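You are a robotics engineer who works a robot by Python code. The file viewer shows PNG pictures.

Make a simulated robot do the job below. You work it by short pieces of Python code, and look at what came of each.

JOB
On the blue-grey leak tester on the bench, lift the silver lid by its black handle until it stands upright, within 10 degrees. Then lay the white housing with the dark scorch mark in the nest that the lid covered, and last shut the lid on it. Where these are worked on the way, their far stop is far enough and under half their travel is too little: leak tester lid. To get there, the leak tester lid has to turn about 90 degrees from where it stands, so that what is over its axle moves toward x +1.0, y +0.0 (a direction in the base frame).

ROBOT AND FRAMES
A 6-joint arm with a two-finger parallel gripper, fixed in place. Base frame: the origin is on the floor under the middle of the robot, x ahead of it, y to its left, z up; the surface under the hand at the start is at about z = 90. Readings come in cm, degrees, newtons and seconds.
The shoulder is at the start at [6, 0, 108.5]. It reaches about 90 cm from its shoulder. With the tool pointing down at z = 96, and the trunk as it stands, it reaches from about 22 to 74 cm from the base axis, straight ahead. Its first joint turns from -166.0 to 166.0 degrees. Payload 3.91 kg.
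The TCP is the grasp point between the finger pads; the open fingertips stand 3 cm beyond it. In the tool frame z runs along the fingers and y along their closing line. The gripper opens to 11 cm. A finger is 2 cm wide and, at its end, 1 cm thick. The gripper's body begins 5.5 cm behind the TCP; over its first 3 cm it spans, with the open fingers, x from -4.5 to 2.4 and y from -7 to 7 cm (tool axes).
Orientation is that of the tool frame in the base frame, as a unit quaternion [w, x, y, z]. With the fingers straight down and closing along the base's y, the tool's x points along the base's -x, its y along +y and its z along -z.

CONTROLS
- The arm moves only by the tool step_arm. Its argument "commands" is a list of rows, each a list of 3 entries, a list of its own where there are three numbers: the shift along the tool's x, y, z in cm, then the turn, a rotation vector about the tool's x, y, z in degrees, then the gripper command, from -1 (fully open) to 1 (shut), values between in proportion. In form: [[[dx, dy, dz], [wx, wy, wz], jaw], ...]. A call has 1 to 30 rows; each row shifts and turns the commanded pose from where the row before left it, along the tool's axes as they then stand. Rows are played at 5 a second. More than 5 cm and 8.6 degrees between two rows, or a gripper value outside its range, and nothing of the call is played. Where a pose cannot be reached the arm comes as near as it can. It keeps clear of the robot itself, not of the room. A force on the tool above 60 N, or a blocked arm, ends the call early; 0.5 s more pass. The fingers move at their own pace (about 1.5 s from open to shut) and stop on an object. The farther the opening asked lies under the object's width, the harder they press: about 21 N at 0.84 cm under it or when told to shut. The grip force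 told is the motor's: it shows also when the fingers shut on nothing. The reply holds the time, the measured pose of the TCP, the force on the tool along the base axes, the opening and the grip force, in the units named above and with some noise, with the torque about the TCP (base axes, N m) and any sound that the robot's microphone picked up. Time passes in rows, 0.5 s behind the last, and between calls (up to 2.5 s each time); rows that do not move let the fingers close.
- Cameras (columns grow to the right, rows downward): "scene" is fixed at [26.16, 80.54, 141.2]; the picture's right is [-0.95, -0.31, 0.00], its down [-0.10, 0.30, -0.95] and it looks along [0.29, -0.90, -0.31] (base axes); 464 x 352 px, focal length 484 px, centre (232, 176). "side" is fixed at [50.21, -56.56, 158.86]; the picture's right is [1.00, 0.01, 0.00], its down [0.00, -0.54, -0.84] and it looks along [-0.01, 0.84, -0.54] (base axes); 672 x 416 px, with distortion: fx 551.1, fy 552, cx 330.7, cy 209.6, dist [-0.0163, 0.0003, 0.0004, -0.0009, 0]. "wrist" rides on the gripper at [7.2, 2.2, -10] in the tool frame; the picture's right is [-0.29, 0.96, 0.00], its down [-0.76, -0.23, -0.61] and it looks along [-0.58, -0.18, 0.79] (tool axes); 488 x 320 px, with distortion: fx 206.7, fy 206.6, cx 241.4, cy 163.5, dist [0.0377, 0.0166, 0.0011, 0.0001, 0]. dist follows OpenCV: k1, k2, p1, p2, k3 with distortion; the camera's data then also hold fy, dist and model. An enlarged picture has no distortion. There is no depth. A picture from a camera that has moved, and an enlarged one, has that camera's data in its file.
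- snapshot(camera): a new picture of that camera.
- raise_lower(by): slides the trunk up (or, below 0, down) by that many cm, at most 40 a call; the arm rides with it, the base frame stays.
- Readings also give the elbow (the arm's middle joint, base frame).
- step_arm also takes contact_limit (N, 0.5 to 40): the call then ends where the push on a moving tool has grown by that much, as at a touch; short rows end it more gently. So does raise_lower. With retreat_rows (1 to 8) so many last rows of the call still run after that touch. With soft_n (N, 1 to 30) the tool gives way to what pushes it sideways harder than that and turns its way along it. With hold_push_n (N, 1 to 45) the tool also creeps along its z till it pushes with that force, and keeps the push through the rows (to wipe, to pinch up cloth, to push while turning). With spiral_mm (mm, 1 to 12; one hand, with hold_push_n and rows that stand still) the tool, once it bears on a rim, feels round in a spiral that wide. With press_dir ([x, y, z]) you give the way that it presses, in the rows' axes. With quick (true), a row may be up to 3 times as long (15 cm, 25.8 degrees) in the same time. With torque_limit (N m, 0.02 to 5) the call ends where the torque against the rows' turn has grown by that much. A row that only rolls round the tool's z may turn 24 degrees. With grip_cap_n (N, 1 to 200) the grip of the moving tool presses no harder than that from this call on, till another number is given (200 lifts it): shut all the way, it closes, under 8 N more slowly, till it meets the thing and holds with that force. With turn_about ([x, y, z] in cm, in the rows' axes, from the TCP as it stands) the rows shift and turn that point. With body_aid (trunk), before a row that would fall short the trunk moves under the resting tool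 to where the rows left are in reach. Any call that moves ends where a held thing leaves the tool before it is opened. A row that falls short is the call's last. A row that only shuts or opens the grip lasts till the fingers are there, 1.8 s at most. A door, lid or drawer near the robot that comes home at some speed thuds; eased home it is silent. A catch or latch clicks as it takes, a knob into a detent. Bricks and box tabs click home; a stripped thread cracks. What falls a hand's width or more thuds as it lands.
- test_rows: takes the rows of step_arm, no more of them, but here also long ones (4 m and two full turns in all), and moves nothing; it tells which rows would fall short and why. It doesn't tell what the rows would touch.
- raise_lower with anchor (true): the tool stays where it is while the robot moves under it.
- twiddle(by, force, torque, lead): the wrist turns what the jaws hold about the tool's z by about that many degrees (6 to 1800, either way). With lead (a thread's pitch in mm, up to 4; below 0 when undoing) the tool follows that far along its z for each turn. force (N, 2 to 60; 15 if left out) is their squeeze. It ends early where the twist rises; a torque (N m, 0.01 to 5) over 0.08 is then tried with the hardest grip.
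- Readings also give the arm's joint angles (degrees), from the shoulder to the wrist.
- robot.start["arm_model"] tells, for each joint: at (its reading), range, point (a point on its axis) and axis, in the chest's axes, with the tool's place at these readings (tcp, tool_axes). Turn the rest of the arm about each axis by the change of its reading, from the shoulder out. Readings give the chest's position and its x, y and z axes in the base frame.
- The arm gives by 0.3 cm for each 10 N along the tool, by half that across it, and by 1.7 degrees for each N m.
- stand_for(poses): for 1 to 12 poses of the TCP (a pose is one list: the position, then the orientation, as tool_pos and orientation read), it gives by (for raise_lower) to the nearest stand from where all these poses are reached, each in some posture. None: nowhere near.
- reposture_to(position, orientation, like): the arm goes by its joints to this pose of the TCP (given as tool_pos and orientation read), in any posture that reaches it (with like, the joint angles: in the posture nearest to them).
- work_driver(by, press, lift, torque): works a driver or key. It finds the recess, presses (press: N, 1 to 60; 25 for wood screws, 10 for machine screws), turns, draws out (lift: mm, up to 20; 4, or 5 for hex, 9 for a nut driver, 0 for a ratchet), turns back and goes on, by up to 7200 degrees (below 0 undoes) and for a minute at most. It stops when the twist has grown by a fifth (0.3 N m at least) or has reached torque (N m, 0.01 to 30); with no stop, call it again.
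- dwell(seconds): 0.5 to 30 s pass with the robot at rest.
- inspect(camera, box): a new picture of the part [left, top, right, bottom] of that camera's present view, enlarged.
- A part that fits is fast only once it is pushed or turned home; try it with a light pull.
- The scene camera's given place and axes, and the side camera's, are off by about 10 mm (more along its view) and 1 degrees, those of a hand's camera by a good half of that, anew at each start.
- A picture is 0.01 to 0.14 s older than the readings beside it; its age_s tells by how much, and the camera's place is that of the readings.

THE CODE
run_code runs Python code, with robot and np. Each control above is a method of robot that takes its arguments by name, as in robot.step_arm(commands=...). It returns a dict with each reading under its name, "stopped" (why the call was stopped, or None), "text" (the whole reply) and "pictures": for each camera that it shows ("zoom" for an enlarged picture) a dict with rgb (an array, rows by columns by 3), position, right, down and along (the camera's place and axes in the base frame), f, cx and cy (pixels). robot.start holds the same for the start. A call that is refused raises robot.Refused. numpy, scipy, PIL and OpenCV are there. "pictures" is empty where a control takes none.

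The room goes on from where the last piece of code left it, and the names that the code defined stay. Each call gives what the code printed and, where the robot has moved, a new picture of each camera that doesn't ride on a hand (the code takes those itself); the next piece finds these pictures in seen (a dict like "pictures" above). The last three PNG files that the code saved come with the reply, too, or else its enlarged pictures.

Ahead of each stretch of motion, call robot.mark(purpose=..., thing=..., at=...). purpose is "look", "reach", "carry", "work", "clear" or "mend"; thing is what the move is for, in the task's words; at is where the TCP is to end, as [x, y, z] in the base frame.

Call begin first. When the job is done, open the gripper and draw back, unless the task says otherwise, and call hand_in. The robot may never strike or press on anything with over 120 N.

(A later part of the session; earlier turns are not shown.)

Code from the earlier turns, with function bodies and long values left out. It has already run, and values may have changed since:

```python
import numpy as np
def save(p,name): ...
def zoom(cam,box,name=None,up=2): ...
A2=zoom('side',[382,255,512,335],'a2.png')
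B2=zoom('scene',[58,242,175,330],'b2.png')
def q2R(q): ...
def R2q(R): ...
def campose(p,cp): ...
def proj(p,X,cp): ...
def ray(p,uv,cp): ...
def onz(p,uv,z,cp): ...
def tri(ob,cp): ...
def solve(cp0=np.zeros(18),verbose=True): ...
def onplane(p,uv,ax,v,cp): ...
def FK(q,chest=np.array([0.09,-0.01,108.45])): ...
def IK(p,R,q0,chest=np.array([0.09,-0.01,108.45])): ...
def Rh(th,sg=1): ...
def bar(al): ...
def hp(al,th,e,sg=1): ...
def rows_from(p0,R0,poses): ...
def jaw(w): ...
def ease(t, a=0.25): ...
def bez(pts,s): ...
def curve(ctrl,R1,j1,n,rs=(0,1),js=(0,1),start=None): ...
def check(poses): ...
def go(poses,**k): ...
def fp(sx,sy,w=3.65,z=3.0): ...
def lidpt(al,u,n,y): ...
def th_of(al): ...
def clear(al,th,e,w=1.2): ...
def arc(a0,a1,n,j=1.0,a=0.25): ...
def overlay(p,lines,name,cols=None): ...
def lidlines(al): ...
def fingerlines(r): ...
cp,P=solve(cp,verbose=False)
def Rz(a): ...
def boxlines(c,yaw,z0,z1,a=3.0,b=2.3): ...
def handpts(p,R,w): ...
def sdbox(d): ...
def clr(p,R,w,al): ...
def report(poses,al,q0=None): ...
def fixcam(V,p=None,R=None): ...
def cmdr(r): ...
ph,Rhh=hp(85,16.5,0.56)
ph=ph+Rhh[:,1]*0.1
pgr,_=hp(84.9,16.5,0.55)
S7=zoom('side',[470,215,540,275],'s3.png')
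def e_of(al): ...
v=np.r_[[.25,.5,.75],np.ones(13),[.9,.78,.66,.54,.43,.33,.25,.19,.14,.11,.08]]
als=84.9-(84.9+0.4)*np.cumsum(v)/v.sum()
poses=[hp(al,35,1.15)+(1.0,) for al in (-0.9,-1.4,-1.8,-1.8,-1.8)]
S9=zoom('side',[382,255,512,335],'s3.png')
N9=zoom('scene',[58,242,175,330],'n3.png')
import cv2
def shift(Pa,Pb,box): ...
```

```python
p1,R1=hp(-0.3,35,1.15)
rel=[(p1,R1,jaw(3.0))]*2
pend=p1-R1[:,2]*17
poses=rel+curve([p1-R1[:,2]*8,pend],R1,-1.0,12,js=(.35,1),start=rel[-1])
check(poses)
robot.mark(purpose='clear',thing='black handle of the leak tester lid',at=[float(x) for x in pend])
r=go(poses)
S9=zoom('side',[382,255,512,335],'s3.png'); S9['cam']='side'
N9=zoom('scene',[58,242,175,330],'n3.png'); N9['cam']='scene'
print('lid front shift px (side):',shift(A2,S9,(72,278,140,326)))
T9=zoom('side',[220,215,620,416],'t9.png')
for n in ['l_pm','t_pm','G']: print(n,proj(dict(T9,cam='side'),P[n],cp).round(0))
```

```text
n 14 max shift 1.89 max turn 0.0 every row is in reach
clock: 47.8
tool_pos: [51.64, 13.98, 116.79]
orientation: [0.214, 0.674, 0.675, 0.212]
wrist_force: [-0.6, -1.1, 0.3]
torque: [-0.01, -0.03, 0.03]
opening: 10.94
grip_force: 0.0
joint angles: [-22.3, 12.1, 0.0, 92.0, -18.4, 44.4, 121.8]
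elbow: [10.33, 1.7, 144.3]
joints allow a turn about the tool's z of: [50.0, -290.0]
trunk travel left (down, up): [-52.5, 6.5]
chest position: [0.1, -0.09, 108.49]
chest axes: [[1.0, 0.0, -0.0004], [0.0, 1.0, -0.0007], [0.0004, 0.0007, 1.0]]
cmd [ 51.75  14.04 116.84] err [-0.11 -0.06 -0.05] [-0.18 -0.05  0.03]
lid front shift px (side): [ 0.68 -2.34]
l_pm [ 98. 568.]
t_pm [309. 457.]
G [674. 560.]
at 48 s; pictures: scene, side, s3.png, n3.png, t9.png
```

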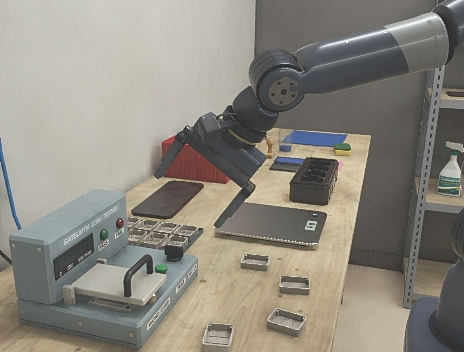

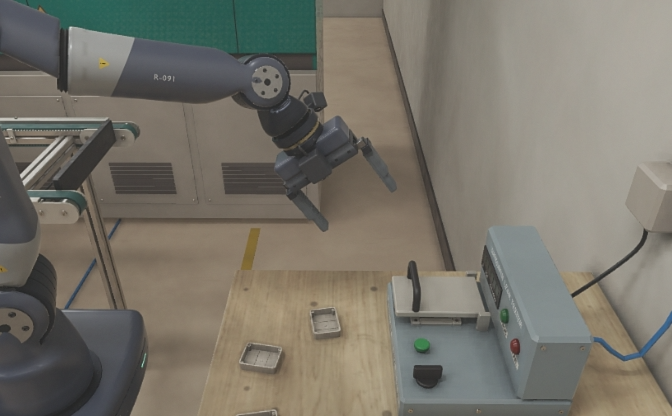

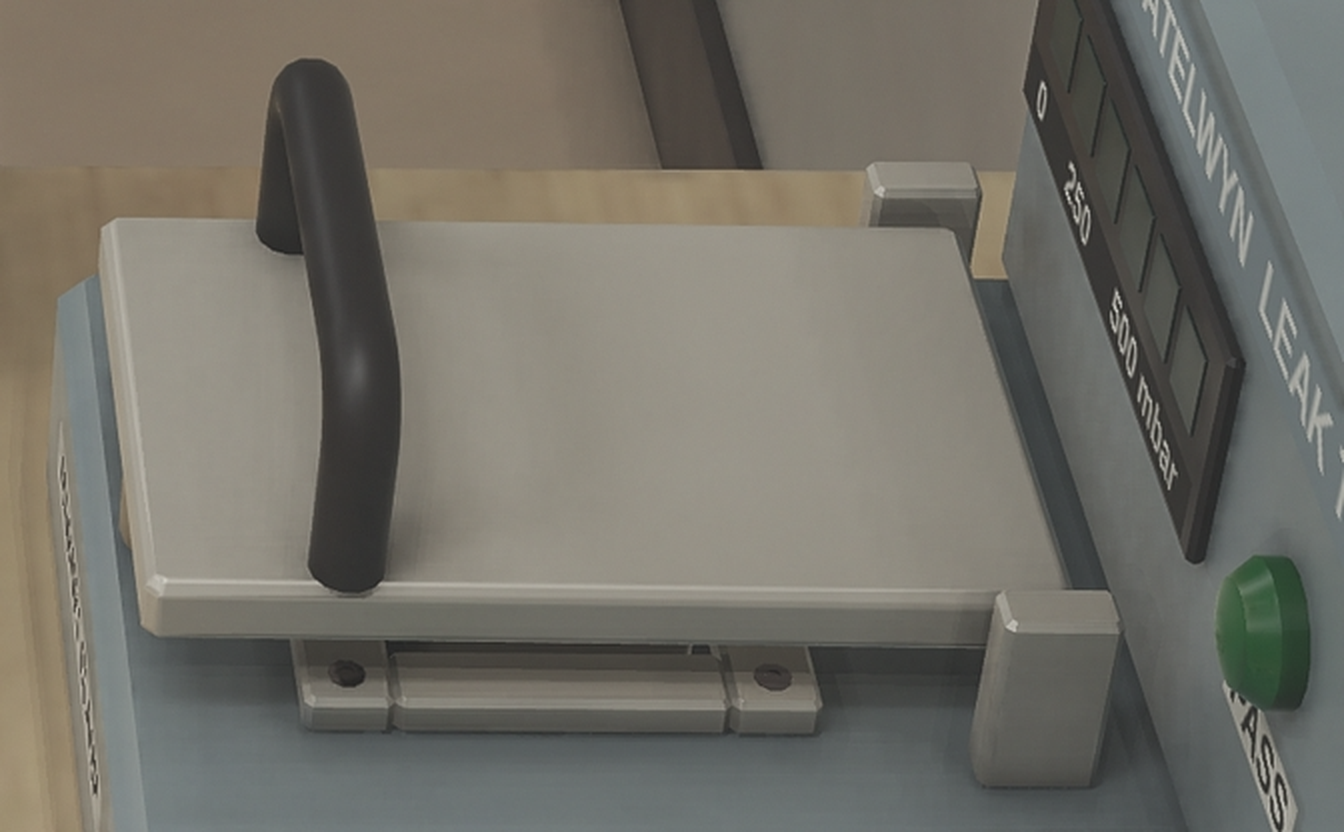

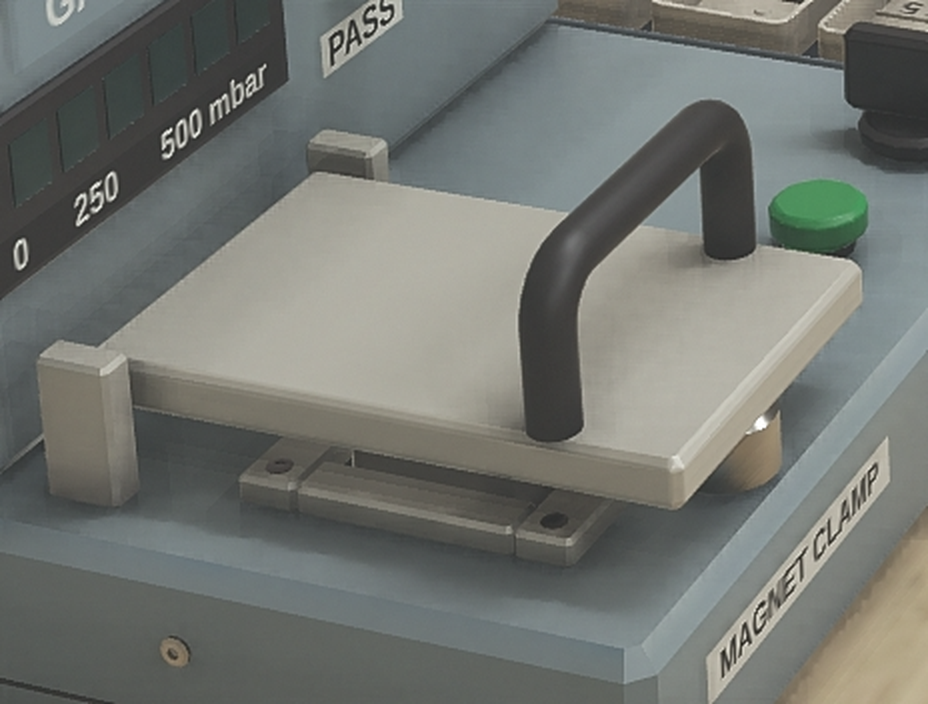

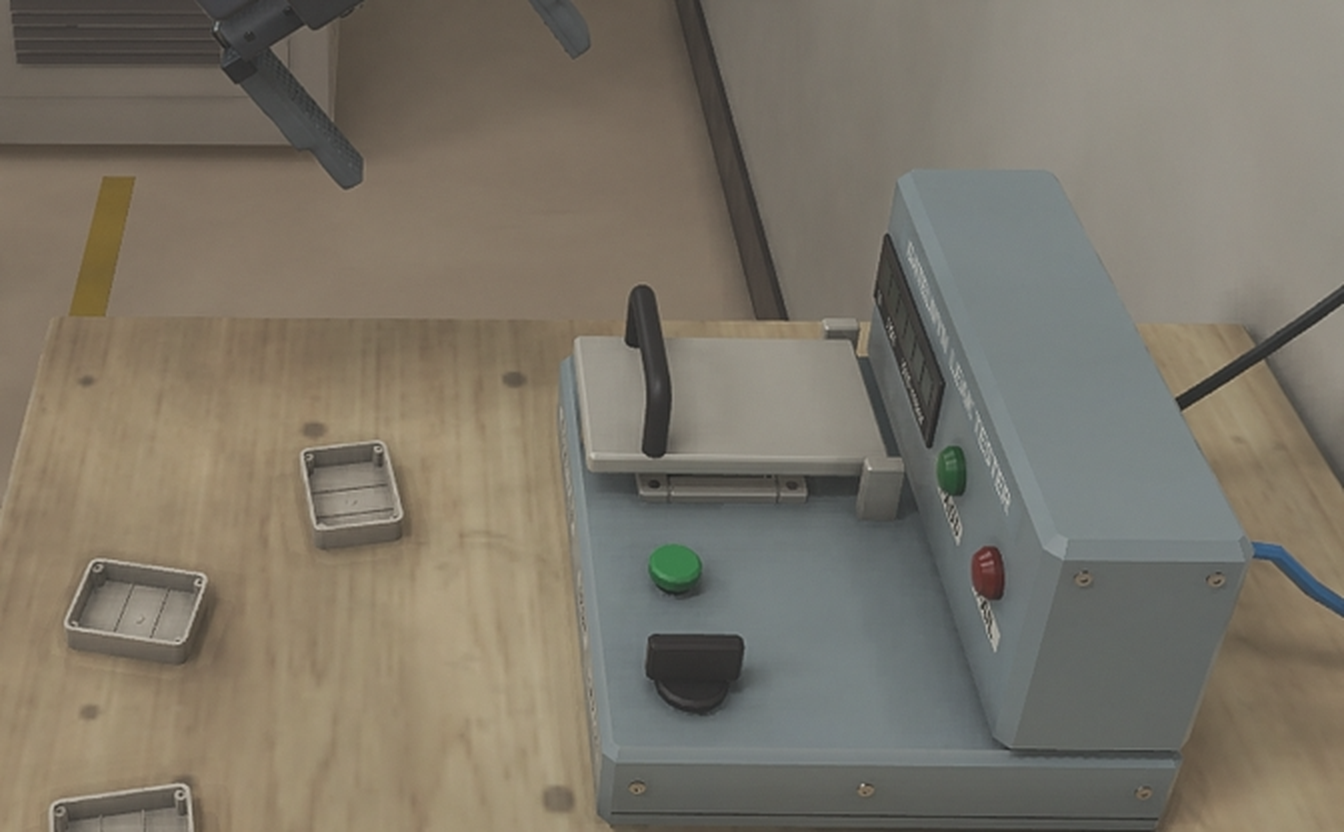

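Request:
hand_in()

```text
Handed in.
```

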